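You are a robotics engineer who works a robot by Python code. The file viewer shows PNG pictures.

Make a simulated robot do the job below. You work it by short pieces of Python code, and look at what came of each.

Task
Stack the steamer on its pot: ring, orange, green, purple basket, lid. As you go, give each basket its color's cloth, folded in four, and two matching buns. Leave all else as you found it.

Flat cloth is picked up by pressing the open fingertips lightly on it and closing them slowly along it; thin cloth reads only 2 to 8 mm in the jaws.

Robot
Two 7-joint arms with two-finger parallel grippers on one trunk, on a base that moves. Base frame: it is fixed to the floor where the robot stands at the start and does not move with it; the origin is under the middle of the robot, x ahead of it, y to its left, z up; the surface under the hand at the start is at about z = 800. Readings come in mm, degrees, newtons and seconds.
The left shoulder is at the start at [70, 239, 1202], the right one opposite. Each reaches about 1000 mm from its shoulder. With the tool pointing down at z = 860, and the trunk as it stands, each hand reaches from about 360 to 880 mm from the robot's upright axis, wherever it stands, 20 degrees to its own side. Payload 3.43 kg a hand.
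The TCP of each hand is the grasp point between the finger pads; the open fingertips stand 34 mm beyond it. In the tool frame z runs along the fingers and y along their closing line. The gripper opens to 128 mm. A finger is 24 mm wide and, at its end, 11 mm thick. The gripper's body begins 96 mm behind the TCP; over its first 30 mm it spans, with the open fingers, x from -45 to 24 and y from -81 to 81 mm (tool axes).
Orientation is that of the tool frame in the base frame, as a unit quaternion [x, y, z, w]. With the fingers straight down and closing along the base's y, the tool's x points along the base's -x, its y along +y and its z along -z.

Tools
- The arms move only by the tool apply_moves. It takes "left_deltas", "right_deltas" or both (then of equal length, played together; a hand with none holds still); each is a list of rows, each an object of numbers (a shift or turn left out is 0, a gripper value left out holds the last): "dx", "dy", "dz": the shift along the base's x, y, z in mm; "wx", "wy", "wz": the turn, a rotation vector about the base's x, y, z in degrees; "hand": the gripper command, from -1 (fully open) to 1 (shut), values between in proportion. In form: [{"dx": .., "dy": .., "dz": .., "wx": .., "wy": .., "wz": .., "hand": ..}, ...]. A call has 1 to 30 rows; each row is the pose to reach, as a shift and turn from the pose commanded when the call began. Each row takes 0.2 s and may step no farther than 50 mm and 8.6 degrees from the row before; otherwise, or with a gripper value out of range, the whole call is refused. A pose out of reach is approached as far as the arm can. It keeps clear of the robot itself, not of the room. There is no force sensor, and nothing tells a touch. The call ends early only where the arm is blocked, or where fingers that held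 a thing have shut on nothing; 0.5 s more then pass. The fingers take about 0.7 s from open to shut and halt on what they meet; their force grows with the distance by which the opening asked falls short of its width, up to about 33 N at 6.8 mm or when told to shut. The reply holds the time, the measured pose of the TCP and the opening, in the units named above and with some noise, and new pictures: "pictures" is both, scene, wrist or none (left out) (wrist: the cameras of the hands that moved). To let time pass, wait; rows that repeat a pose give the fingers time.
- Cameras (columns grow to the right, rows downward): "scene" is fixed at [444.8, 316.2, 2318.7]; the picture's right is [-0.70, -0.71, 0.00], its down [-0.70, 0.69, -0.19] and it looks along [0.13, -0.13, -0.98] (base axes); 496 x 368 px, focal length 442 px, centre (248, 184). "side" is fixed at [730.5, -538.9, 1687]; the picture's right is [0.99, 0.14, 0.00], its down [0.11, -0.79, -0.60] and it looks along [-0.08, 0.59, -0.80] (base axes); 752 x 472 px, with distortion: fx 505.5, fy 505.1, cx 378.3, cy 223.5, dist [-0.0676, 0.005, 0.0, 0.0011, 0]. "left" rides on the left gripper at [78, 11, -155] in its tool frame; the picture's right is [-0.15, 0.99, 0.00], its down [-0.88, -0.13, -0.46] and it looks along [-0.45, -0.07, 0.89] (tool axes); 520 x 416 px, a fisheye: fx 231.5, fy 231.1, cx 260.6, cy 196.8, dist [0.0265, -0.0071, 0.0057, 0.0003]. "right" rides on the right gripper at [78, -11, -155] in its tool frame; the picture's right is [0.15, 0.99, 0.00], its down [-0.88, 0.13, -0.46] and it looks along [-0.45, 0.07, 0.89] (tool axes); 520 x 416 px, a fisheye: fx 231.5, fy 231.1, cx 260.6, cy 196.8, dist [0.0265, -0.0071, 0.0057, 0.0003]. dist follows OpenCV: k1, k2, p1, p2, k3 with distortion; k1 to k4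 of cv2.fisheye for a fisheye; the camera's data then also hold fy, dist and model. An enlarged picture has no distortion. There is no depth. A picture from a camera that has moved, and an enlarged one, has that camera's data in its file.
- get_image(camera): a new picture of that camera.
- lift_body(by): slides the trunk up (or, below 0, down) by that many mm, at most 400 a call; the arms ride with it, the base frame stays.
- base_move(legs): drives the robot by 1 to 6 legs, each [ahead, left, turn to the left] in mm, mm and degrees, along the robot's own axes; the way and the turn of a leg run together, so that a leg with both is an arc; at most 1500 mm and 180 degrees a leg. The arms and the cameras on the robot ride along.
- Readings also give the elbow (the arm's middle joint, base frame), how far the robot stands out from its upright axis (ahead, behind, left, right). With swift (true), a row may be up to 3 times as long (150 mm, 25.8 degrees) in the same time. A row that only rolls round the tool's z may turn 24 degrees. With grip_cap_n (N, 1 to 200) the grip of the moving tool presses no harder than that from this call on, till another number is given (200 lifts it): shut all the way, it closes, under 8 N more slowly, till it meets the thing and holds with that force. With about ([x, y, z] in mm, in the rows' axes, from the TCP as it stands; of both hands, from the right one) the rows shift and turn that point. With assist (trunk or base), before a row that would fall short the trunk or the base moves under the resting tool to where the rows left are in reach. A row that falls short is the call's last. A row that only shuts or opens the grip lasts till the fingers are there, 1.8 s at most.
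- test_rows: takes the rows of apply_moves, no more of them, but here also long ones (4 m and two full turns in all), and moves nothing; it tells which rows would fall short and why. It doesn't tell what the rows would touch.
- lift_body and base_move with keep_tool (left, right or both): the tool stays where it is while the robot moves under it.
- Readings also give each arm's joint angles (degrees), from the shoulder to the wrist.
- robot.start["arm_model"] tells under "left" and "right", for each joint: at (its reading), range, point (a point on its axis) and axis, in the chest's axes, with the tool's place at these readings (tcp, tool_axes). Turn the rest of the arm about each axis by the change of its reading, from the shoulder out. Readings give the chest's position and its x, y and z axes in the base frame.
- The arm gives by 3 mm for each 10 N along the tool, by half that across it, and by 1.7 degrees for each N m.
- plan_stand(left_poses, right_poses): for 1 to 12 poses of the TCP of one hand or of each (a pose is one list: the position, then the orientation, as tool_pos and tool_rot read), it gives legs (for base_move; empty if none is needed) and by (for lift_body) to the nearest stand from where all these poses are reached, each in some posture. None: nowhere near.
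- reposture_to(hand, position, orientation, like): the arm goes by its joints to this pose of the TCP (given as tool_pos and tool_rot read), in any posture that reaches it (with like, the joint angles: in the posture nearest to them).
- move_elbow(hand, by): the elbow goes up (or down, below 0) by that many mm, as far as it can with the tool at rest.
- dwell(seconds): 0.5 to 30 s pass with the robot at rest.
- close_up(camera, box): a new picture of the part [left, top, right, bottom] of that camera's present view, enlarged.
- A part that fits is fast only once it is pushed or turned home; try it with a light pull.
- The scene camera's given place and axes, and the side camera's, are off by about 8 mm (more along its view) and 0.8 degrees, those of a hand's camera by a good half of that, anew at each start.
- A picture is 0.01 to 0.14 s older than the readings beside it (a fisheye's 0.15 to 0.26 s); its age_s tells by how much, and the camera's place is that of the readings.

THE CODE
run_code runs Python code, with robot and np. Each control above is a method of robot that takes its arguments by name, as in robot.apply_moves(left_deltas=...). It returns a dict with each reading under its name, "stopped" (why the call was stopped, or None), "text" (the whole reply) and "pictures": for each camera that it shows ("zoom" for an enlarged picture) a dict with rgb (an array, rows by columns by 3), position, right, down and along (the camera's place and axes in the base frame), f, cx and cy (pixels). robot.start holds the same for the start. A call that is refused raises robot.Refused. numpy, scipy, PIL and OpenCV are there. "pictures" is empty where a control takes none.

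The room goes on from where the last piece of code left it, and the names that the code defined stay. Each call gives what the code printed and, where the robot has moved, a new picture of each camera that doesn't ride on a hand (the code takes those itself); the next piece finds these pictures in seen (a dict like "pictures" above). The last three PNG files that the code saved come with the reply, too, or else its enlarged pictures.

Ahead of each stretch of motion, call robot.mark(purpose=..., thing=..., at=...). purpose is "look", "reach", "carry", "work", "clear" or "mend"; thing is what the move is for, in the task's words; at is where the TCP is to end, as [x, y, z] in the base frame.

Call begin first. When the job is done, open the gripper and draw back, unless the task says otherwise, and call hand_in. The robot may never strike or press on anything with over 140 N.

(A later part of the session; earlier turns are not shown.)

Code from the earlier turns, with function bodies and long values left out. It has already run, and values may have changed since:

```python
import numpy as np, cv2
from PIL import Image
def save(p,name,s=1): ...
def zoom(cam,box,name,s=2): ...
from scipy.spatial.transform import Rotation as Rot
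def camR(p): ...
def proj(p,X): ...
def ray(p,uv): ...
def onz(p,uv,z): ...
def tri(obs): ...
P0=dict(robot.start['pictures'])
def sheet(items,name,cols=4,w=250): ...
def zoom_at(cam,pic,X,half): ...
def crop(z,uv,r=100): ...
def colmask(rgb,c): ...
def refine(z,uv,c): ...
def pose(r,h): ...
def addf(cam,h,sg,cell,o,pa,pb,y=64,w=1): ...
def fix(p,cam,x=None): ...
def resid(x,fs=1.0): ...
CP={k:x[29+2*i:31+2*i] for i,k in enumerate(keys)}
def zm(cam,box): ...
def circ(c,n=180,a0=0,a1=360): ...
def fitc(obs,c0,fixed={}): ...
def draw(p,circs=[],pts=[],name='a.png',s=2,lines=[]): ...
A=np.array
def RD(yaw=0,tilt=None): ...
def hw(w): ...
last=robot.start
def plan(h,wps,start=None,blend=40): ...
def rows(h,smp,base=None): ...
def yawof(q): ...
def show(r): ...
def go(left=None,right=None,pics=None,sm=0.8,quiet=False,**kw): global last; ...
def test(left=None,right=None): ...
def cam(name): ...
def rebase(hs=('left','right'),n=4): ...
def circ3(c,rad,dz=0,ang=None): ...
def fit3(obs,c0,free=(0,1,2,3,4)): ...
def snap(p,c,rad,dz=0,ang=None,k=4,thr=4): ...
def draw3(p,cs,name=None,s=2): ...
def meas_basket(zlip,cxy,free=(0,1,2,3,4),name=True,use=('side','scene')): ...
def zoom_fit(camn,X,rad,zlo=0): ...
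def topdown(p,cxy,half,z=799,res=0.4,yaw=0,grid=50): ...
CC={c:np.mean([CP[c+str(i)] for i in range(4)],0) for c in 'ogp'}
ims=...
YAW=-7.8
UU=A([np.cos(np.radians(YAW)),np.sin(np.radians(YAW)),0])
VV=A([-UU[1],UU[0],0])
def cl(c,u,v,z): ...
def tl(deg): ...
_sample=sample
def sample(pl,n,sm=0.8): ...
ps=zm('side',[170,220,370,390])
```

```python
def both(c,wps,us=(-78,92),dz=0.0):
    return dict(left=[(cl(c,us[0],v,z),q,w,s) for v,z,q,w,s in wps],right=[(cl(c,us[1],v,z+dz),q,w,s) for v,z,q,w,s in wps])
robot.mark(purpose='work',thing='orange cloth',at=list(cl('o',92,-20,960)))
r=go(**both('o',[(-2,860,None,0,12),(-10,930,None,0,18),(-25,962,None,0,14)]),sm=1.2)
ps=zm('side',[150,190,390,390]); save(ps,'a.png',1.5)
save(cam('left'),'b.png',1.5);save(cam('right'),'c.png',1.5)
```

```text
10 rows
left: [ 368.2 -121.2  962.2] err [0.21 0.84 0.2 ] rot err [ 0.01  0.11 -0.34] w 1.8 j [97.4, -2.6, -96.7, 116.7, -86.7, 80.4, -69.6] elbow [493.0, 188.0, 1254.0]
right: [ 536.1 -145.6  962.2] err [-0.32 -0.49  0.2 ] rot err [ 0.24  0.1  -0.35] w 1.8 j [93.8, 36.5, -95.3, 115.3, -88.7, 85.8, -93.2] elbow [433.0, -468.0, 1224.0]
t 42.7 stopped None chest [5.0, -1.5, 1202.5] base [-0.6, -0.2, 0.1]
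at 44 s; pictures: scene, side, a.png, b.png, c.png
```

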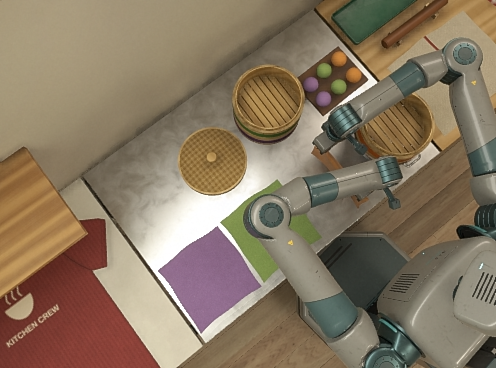

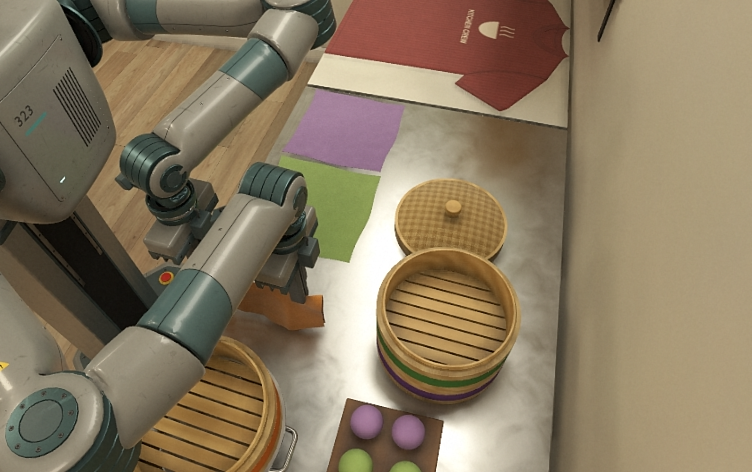

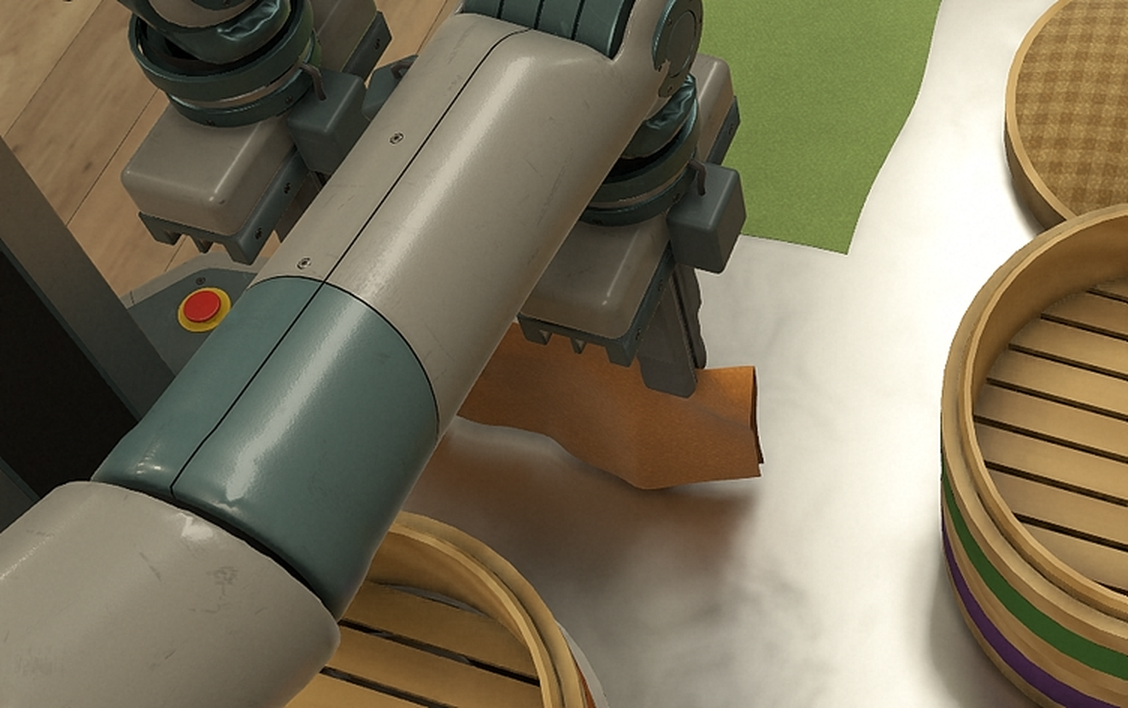

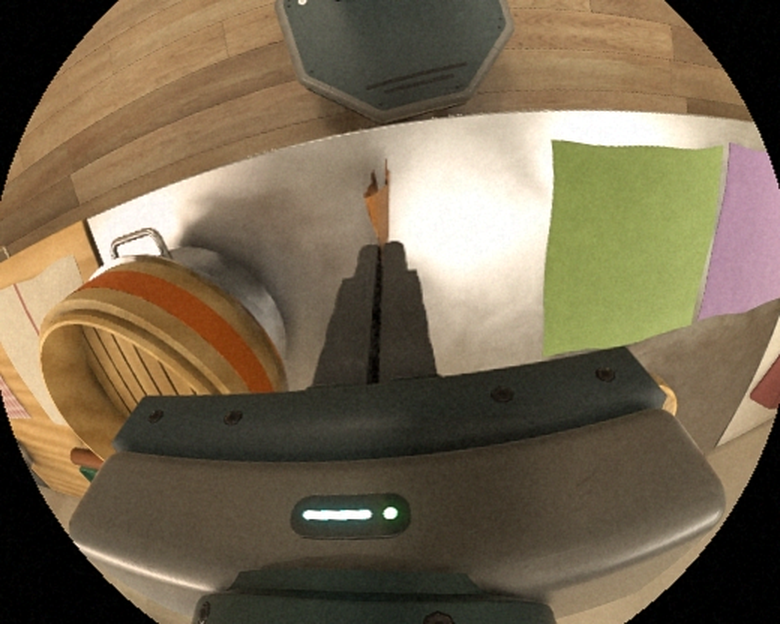

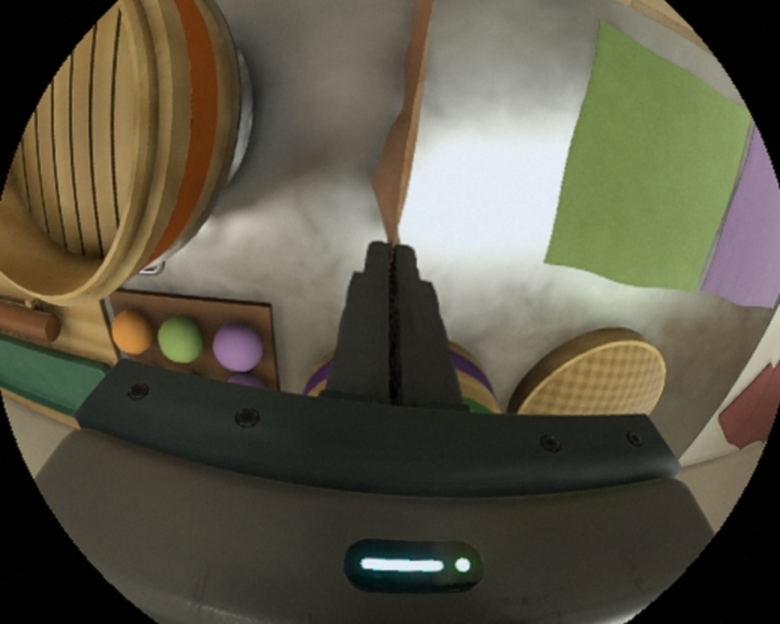

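```python
def tipw(v,z,deg): return (v+34*np.sin(np.radians(deg)), z+34*np.cos(np.radians(deg)), tl(deg))
wp=[(*tipw(-8,908,7),0,13),(*tipw(42,860,22),0,15),(*tipw(82,824,33),0,13),(*tipw(97,811,36),0,7)]
r=go(**both('o',wp),sm=1.2)
ps=zm('side',[150,190,390,390]); save(ps,'a.png',1.5)
save(cam('left'),'b.png',1.5);save(cam('right'),'c.png',1.5)
```

```text
17 rows
left: [387.4  18.8 838.5] err [ 0.14  0.16 -0.01] rot err [-0.44 -0.09  0.  ] w 1.8 j [74.5, 39.5, -104.2, 131.7, -113.8, 44.4, -92.8] elbow [406.0, 487.0, 1099.0]
right: [555.3  -4.8 838.4] err [-0.39 -0.36 -0.11] rot err [ 0.37 -0.44 -0.14] w 1.8 j [88.0, -5.5, -115.2, 76.8, -86.6, 100.8, -89.9] elbow [493.0, -169.0, 1172.0]
t 48.2 stopped None chest [5.2, 1.4, 1200.2] base [-0.6, -0.2, 0.1]
at 48 s; pictures: scene, side, a.png, b.png, c.png
```

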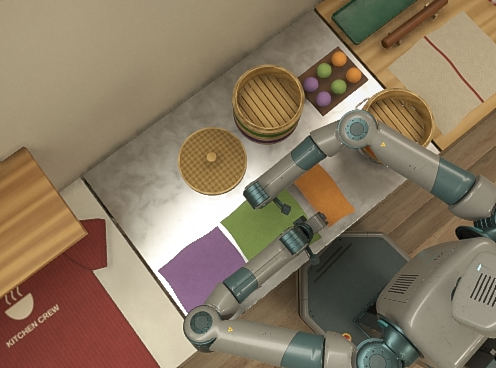

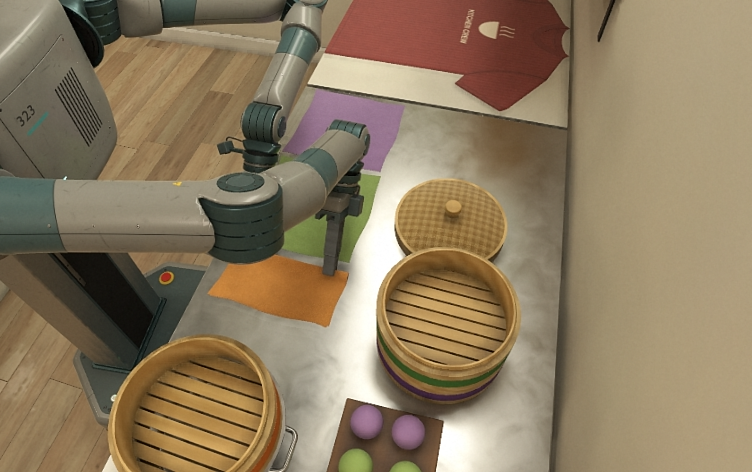

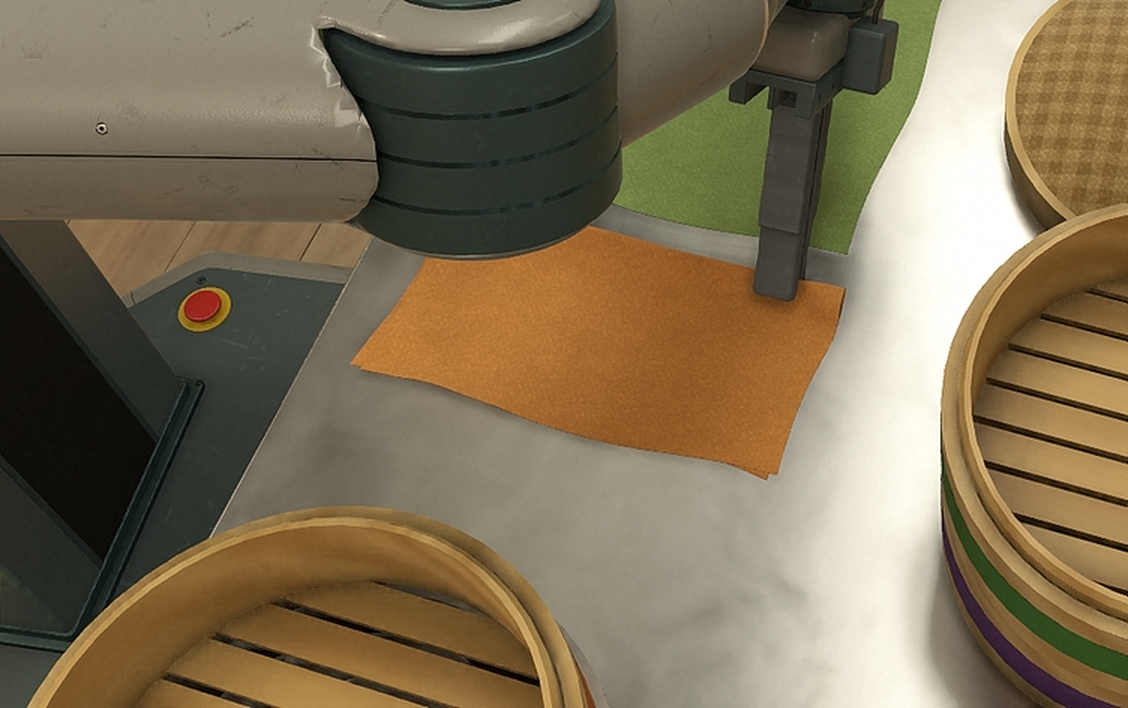

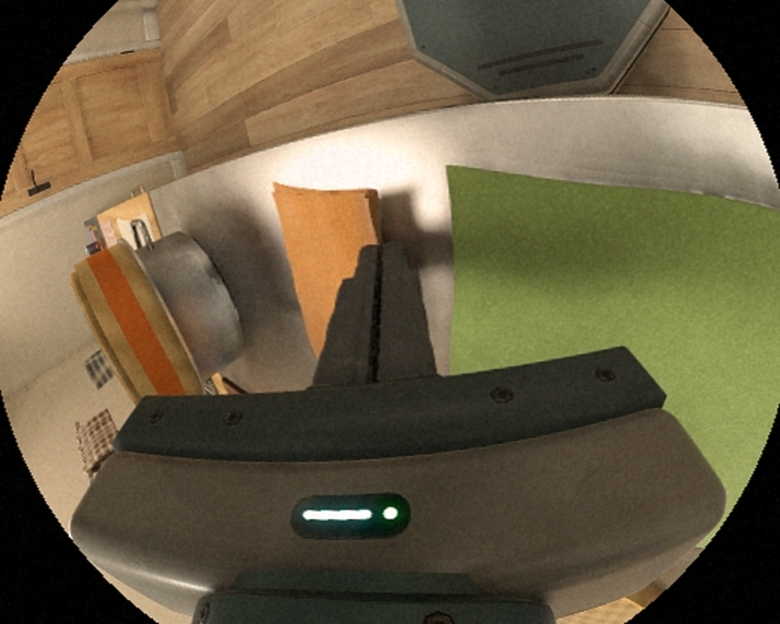

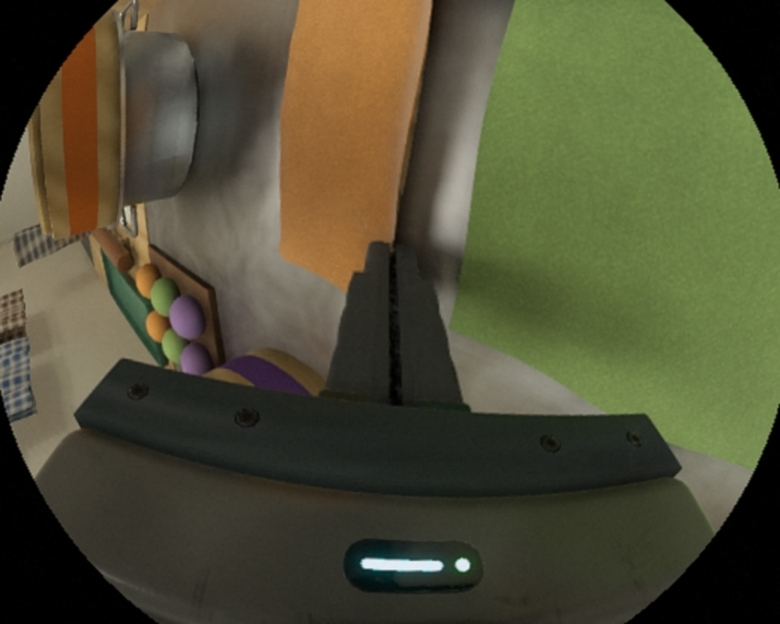

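```python
robot.mark(purpose='clear',thing='orange cloth',at=list(cl('o',7,42,900)))
wp=[(*tipw(98,812,36),13,-1.5),(None,None,None,13,-1.0),(*tipw(122,830,34),13,10)]
def both(c,wps,us=(-78,92),dz=0.0):
    return dict(left=[(None if v is None else cl(c,us[0],v,z),q,w,s) for v,z,q,w,s in wps],right=[(None if v is None else cl(c,us[1],v,z+dz),q,w,s) for v,z,q,w,s in wps])
r=go(**both('o',wp),quiet=True)
test(right=[(cl('o',60,100,900),RD(-40)),(cl('o',7,42,890),RD(YAW-90)),(cl('o',7,42,834),RD(YAW-90)),(cl('o',7,42,1130),RD(YAW-90)),((385,-364,1130),RD(YAW-90)),((385,-364,1050),RD(YAW-90)),((500,-372,945),RD(YAW-90,VV*28))])
r=go(left=[(cl('g',-78,0,940),RD(YAW),36,25),(cl('g',-78,90,960),RD(YAW),36,25)],right=[(cl('o',85,125,905),RD(-35,-UU*18),36,25),(cl('o',7,42,890),RD(YAW-90),40,25)],sm=1.5)
ps=zm('side',[170,220,370,360]); save(ps,'a.png',1.5)
pr=cam('right'); save(pr,'b.png',1.5)
Image.fromarray(np.hstack([topdown(pp,CC['o'],160,z=802,yaw=YAW,res=0.5) for pp in(pr,zm('scene',[270,130,385,245]))])).save('c.png')
```

```text
every row is in reach
15 rows
left: [413.5 252.9 959.9] err [-0.14  0.62 -0.1 ] rot err [-0.46  0.03  0.  ] w 35.7 j [104.8, 55.8, -108.9, 139.1, -89.7, 79.1, -105.9] elbow [330.0, 576.0, 1259.0]
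right: [461.4 -67.9 890.3] err [ 0.1  -0.71  0.3 ] rot err [ 0.16 -0.01 -0.31] w 39.6 j [91.9, 25.9, -105.0, 123.2, -96.7, 77.1, 15.9] elbow [469.0, -397.9, 1207.0]
t 54.1 stopped None chest [4.6, 1.0, 1201.3] base [-0.6, -0.2, 0.1]
at 54 s; pictures: scene, side, a.png, b.png, c.png
```

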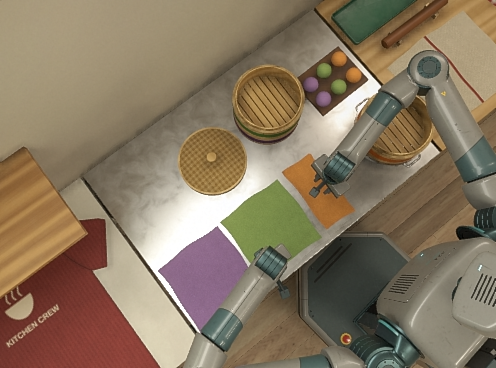

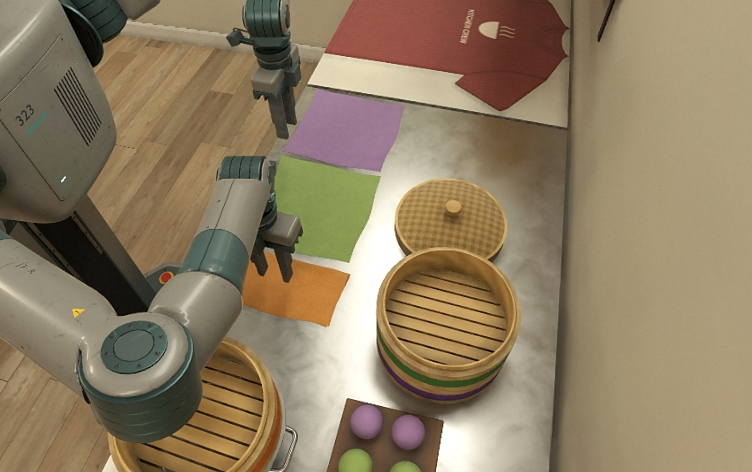

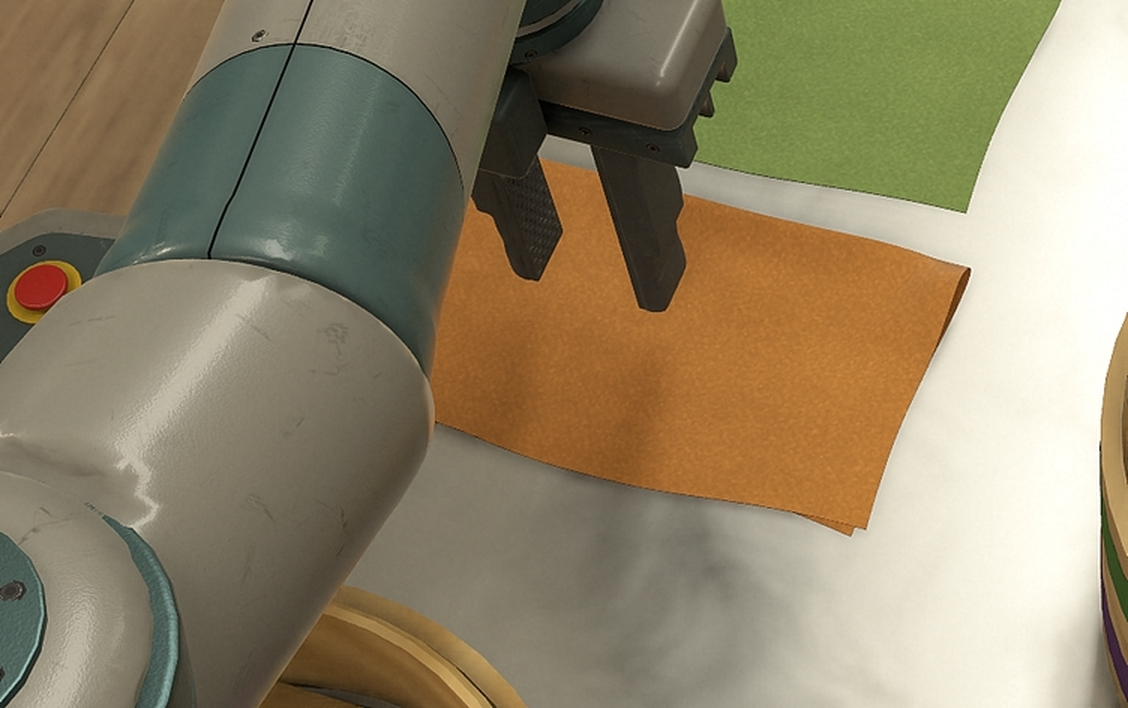

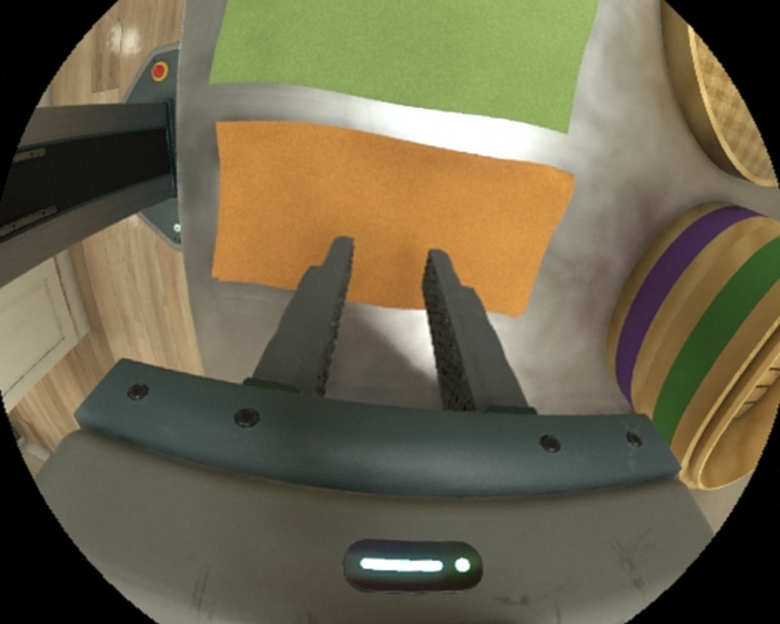

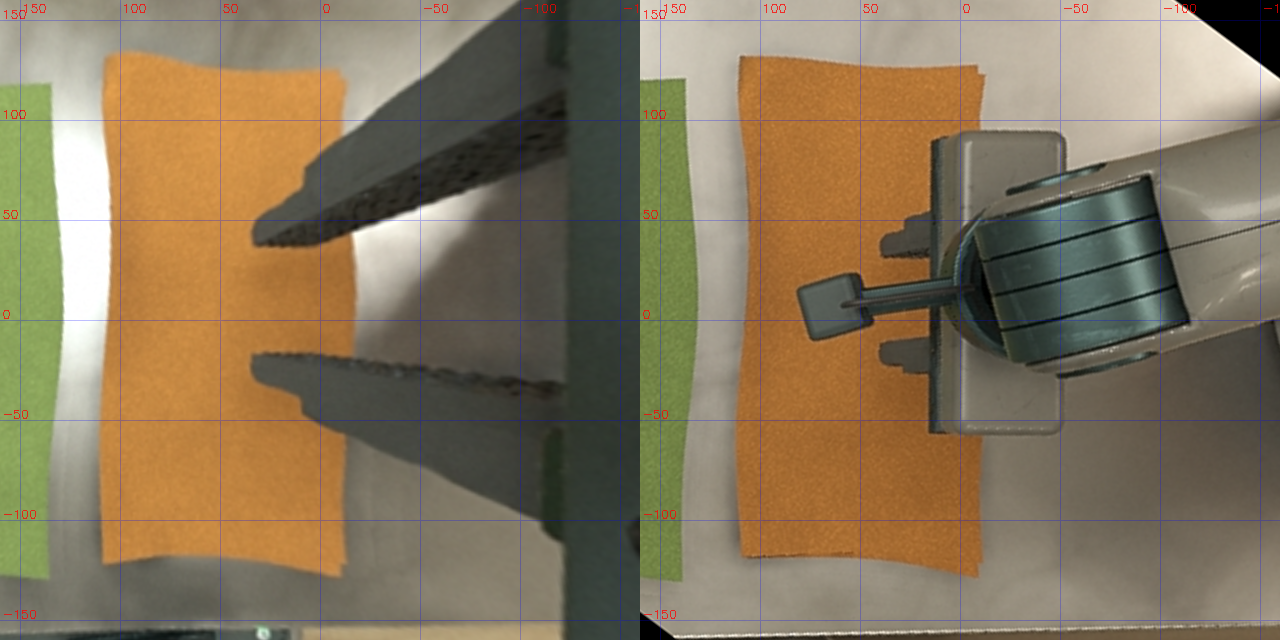

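```python
robot.mark(purpose='work',thing='orange cloth',at=list(cl('o',4,46,836)))
q2=RD(YAW-90)
r=go(right=[(cl('o',4,46,846),q2,44,18),(cl('o',4,46,834),q2,44,5),(None,None,44,-1),(None,None,0,-8),(None,None,0,-1)])
ps=zm('side',[190,230,360,340]); save(ps,'a.png',1.5)
save(zm('right',[130,70,390,278]),'b.png',2)
Image.fromarray(np.hstack([topdown(pp,CC['o'],160,z=802,yaw=YAW,res=0.5) for pp in(cam('right'),zm('scene',[270,130,385,245]))])).save('c.png')
```

```text
16 rows
left: [413.2 252.8 960. ] err [-0.44  0.52  0.  ] rot err [-0.46  0.03  0.  ] w 35.7 j [104.9, 55.8, -108.8, 139.1, -89.5, 79.2, -105.9] elbow [330.0, 576.0, 1259.0]
right: [458.9 -62.6 836. ] err [0.03 0.22 2.  ] rot err [-0.16  0.01 -0.23] w 9.0 j [87.4, 24.1, -108.7, 120.7, -102.7, 74.6, 16.7] elbow [473.0, -386.0, 1171.0]
t 62.6 stopped None chest [4.0, 1.1, 1199.9] base [-0.6, -0.2, 0.1]
at 63 s; pictures: scene, side, a.png, b.png, c.png
```

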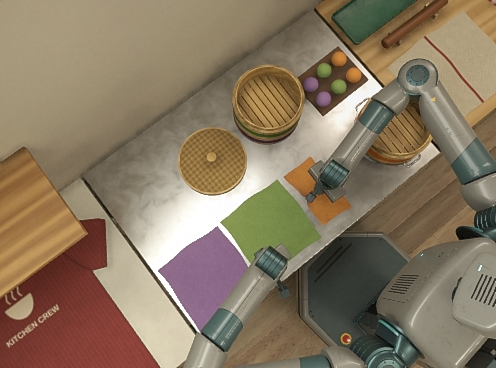

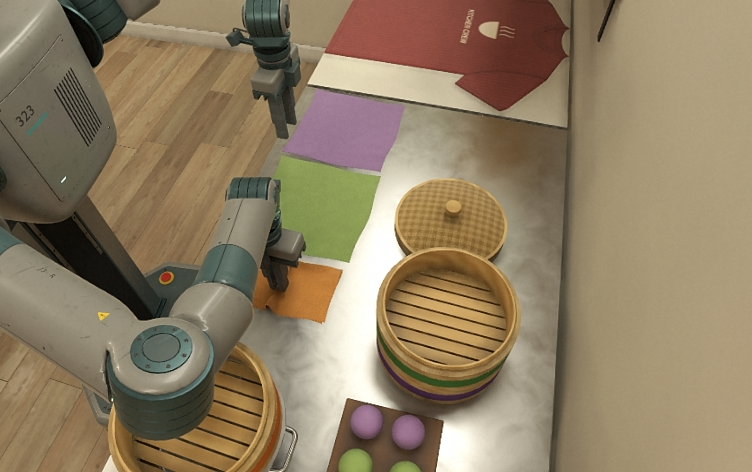

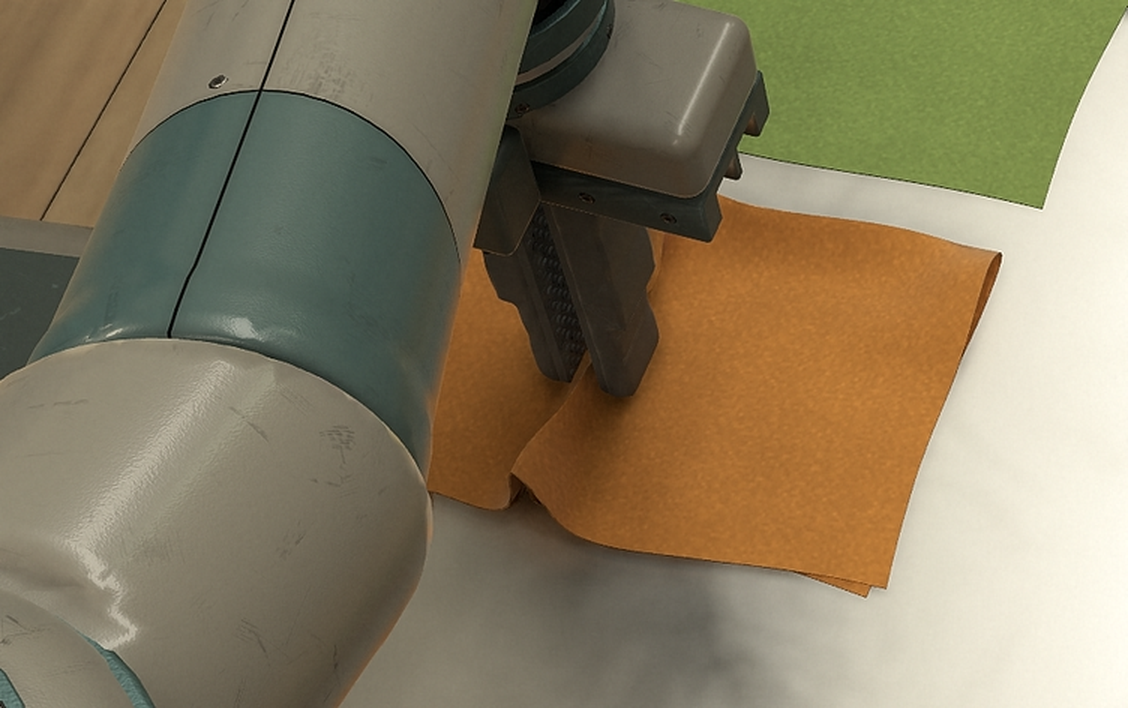

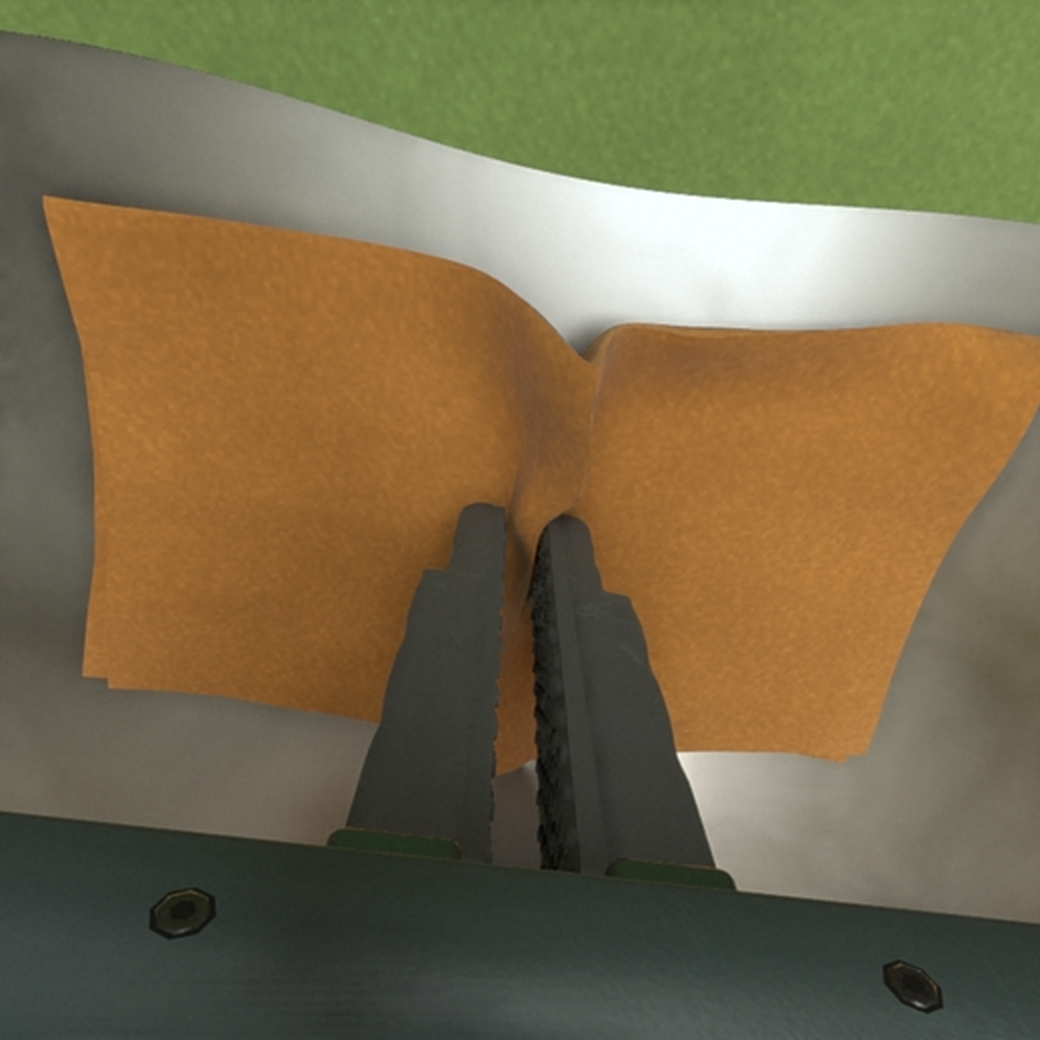

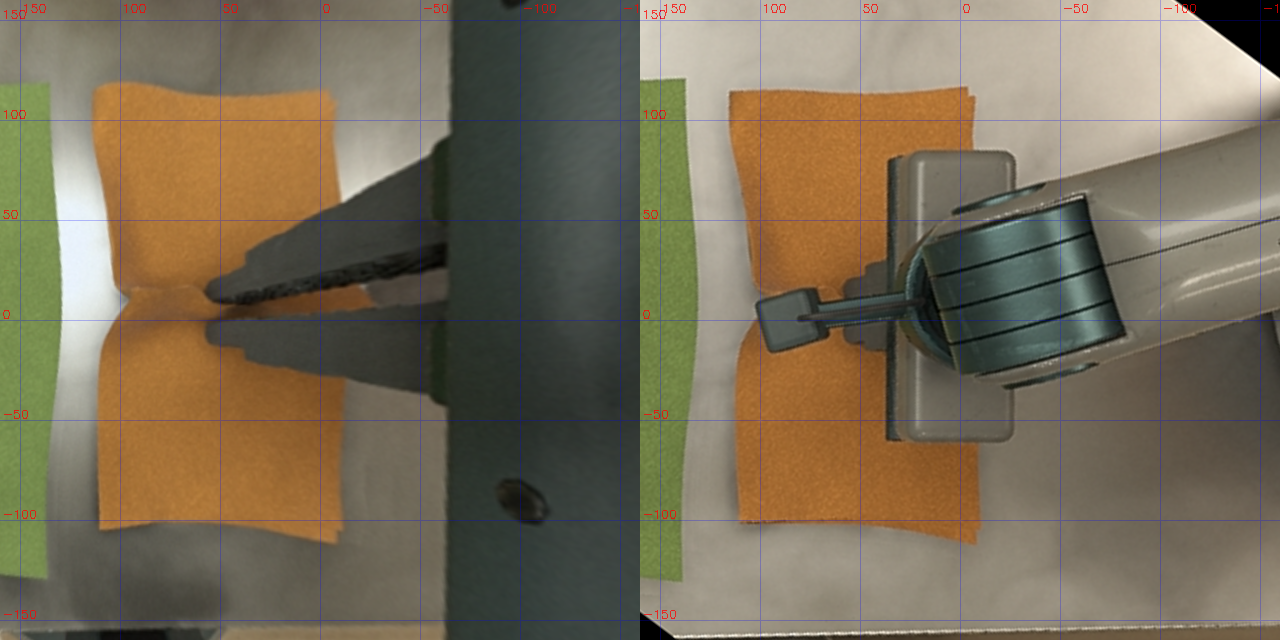

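```python
robot.mark(purpose='carry',thing='orange cloth',at=[500,-373,945])
r=go(right=[(cl('o',4,46,860),q2,0,10),(cl('o',4,46,960),q2,0,17),(cl('o',0,30,1040),q2,0,22)],sm=1.2)
ps=zoom_fit('side',cl('o',0,30,1010),110,130); save(ps,'a.png',1.5)
save(zm('right',[130,70,390,278]),'b.png',1.5)
save(zm('left',[40,110,200,240]),'c.png',1.5)
```

```text
14 rows
left: [413.4 252.7 959.9] err [-0.24  0.42 -0.1 ] rot err [-0.46  0.03  0.  ] w 35.7 j [104.8, 55.8, -108.9, 139.1, -89.7, 79.1, -105.9] elbow [330.0, 576.0, 1259.0]
right: [ 453.2  -78.9 1040.2] err [ 0.47 -0.77  0.2 ] rot err [-0.32  0.02 -0.23] w 2.7 j [105.9, 28.6, -95.3, 125.1, -77.3, 84.3, 13.2] elbow [448.0, -416.0, 1306.0]
t 65.9 stopped None chest [4.5, 0.9, 1201.1] base [-0.6, -0.2, 0.1]
at 67 s; pictures: scene, side, a.png, b.png, c.png
```

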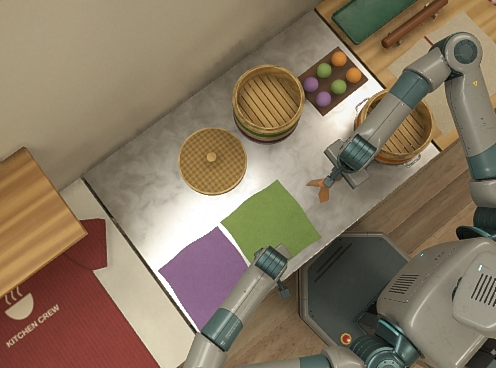

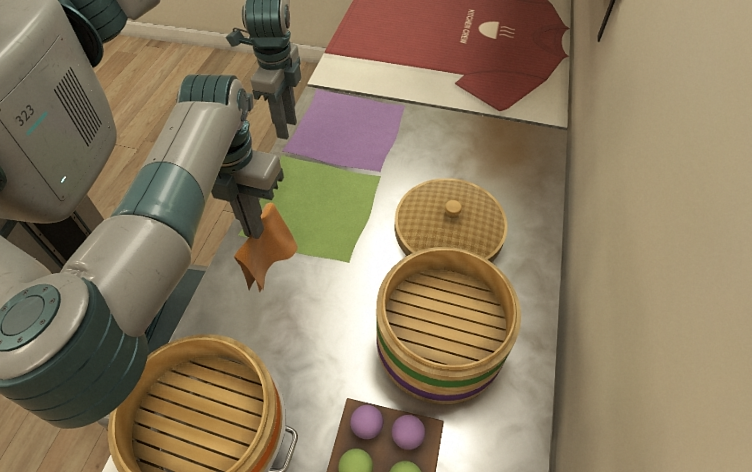

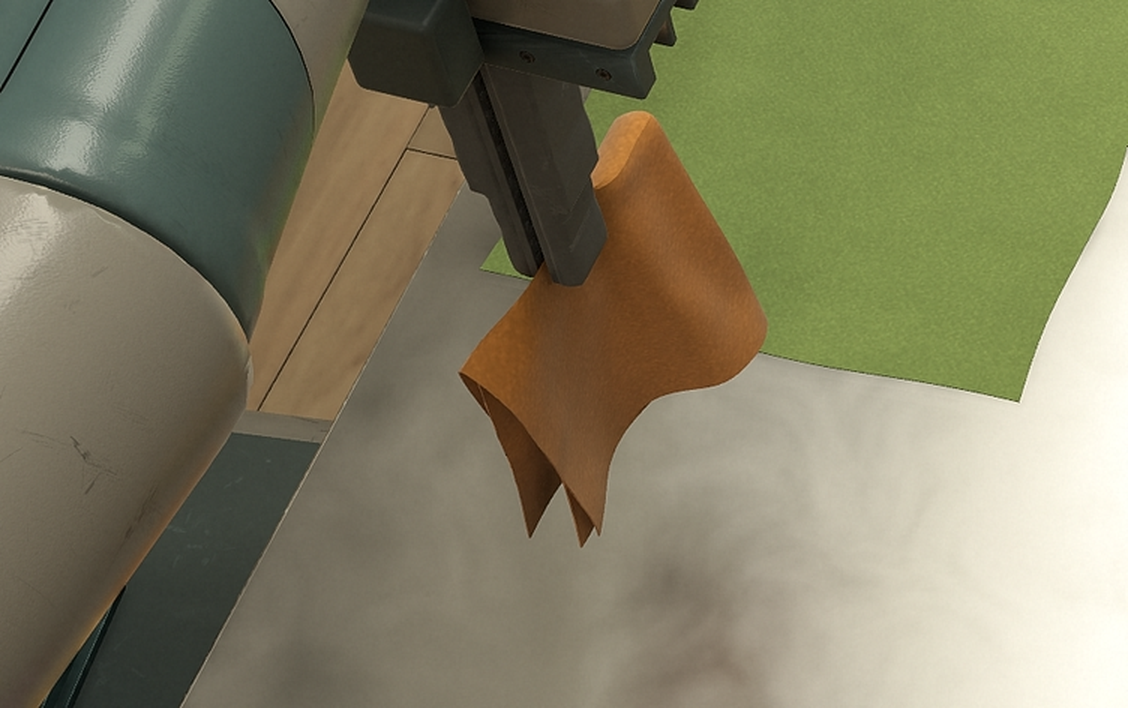

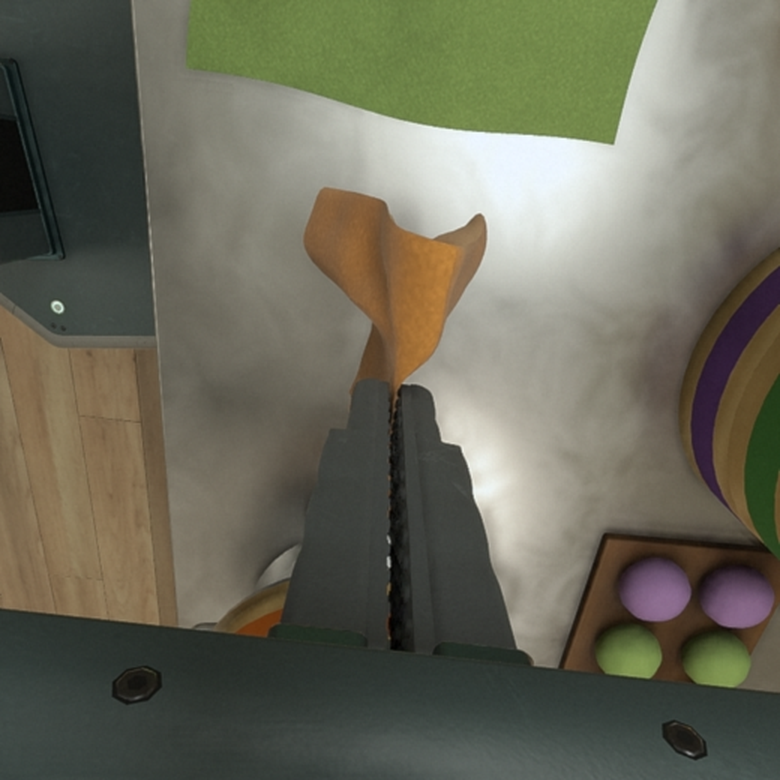

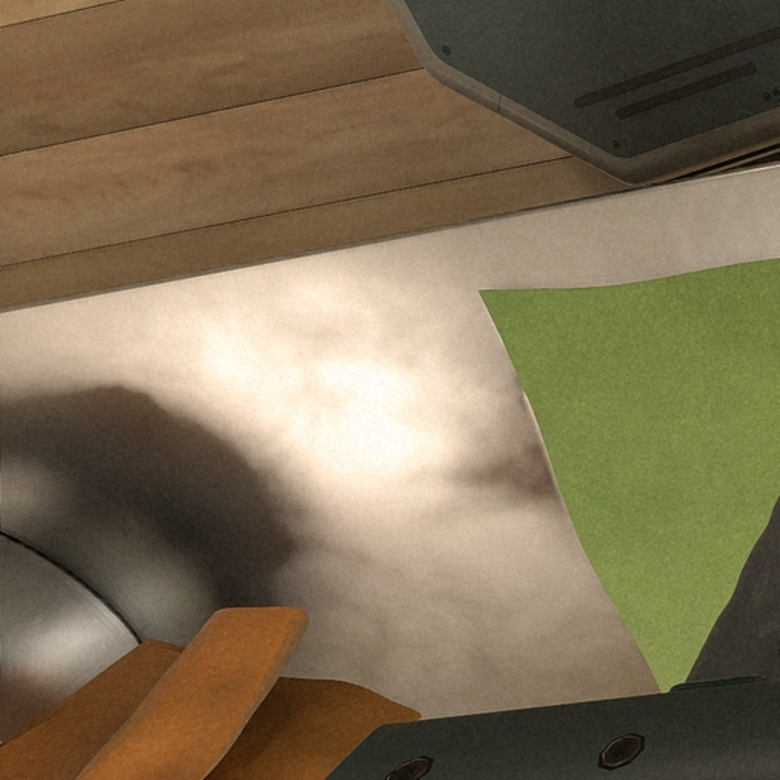

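```python
pc=zm('scene',[295,160,357,210]); save(pc,'a.png',2)
pl2=cam('left'); save(pl2,'b.png',2)
p,q=pose(last,'right')
for uv in [(530,538),(582,547),(600,535),(460,374),(767,335),(640,111)]:
    d=ray(ps,A(uv)/1.5)[0]; print(uv,[np.round([(X-p)@UU,(X-p)@VV,X[2]-p[2]+34]) for X in [onz(ps,A(uv)/1.5,z)[0] for z in(1006,946,886)]])
```

```text
(530, 538) [array([  37., -106.,   -0.]), array([ 11., -78., -60.]), array([ -15.,  -51., -120.])]
(582, 547) [array([  54., -104.,   -0.]), array([ 29., -76., -60.]), array([   5.,  -49., -120.])]
(600, 535) [array([ 57., -99.,  -0.]), array([ 33., -70., -60.]), array([   9.,  -42., -120.])]
(460, 374) [array([-11., -55.,  -0.]), array([-42., -23., -60.]), array([ -72.,    9., -120.])]
(767, 335) [array([ 81., -13.,  -0.]), array([ 58.,  23., -60.]), array([  36.,   58., -120.])]
(640, 111) [array([ 2., 65., -0.]), array([-27., 107., -60.]), array([ -56.,  150., -120.])]
at 67 s; pictures: a.png, b.png
```

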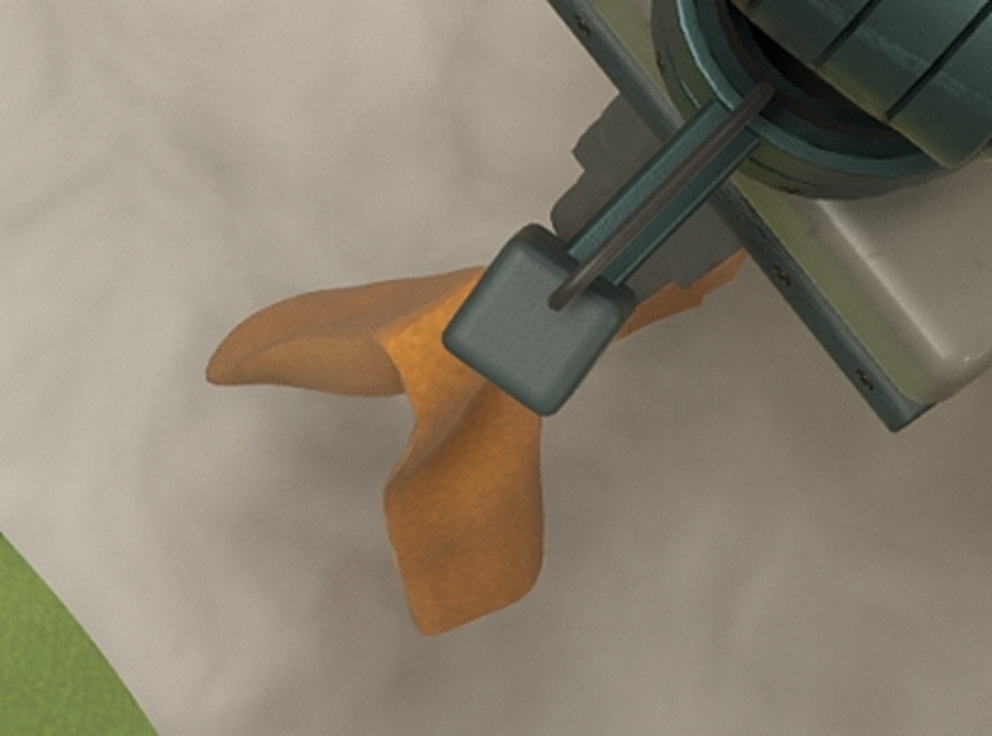

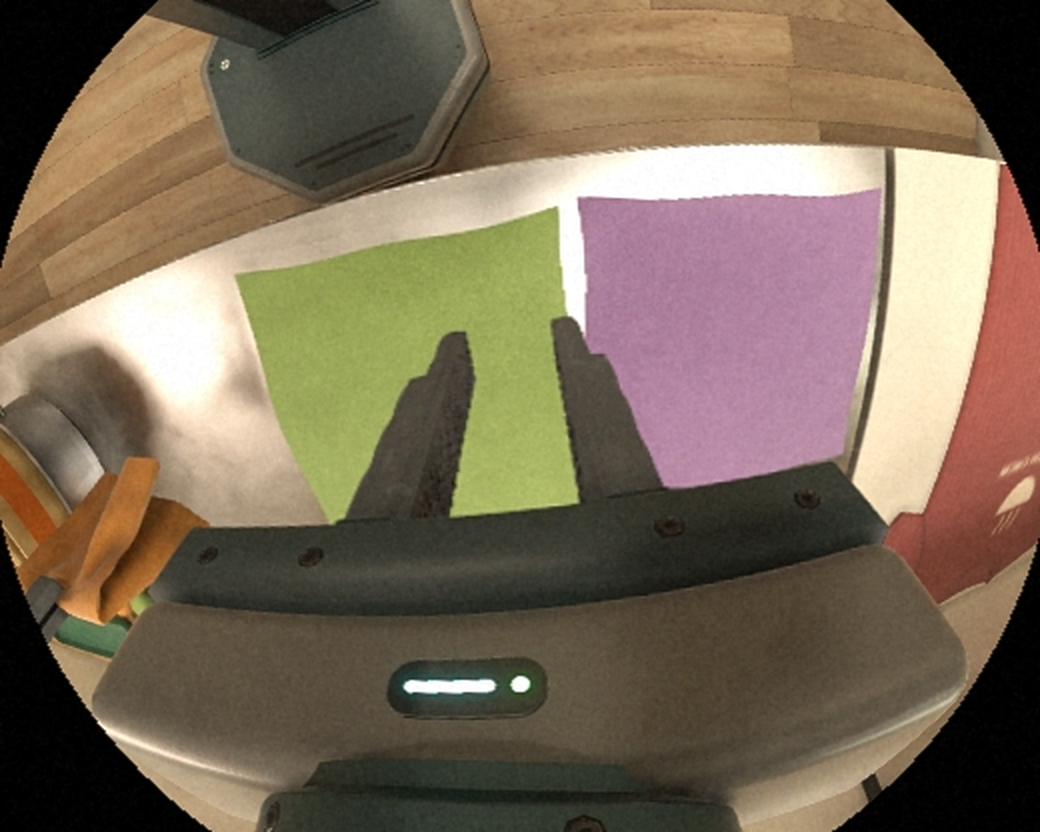

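```python
STK=A([431.2,-364.4])
def lay(s,ztip,deg,w,v,lat=0,yaw=0):
    # s: along the laying direction (-y for yaw 0) from the stack's centre, for the fingertips
    Rz=Rot.from_euler('z',yaw,degrees=True); d=Rz.apply([0,-1,0]); e=Rz.apply([1,0,0]); q=RD(yaw,e*deg)
    return (np.r_[STK,ztip]+d*s+e*lat-q.apply([0,0,34]),q,w,v)
LIP=966.9; FL=LIP-62
def laypath(LIP):
    FL=LIP-62
    return [lay(-130,LIP+72,0,0,20),lay(-70,LIP+47,6,0,17),lay(-20,LIP+22,12,0,15),lay(25,LIP,18,0,12),lay(44,FL+32,22,0,9),lay(50,FL+13,24,0,6)]
wp=[((440,-150,1075),RD(-10),0,20)]+laypath(LIP)
print(wp[-1][1].apply([0,0,1]))
test(right=[(w[0],w[1]) for w in wp])
r=go(right=wp,sm=1.3)
pc=zoom_fit('scene',np.r_[STK,LIP],125,60); save(pc,'a.png',2)
pr=cam('right'); save(pr,'b.png',2)
ps=zoom_fit('side',np.r_[STK,LIP],125,60); save(ps,'c.png',1.5)
```

```text
[ 0.    0.41 -0.91]
every row is in reach
38 rows
left: [413.3 251.3 960.2] err [-0.34 -0.98  0.2 ] rot err [-0.34  0.02  0.  ] w 35.7 j [104.8, 55.7, -108.9, 138.9, -89.6, 79.1, -106.0] elbow [331.0, 576.0, 1259.0]
right: [ 431.4 -429.9  949.4] err [ 0.2  -1.67  0.44] rot err [ 0.24 -0.04 -0.36] w 2.7 j [80.8, 87.5, -86.2, 117.5, -71.4, 73.6, -153.5] elbow [121.0, -666.0, 1195.0]
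t 75.8 stopped None chest [3.3, -0.8, 1200.7] base [-0.6, -0.2, 0.1]
at 76 s; pictures: scene, side, a.png, b.png, c.png
```

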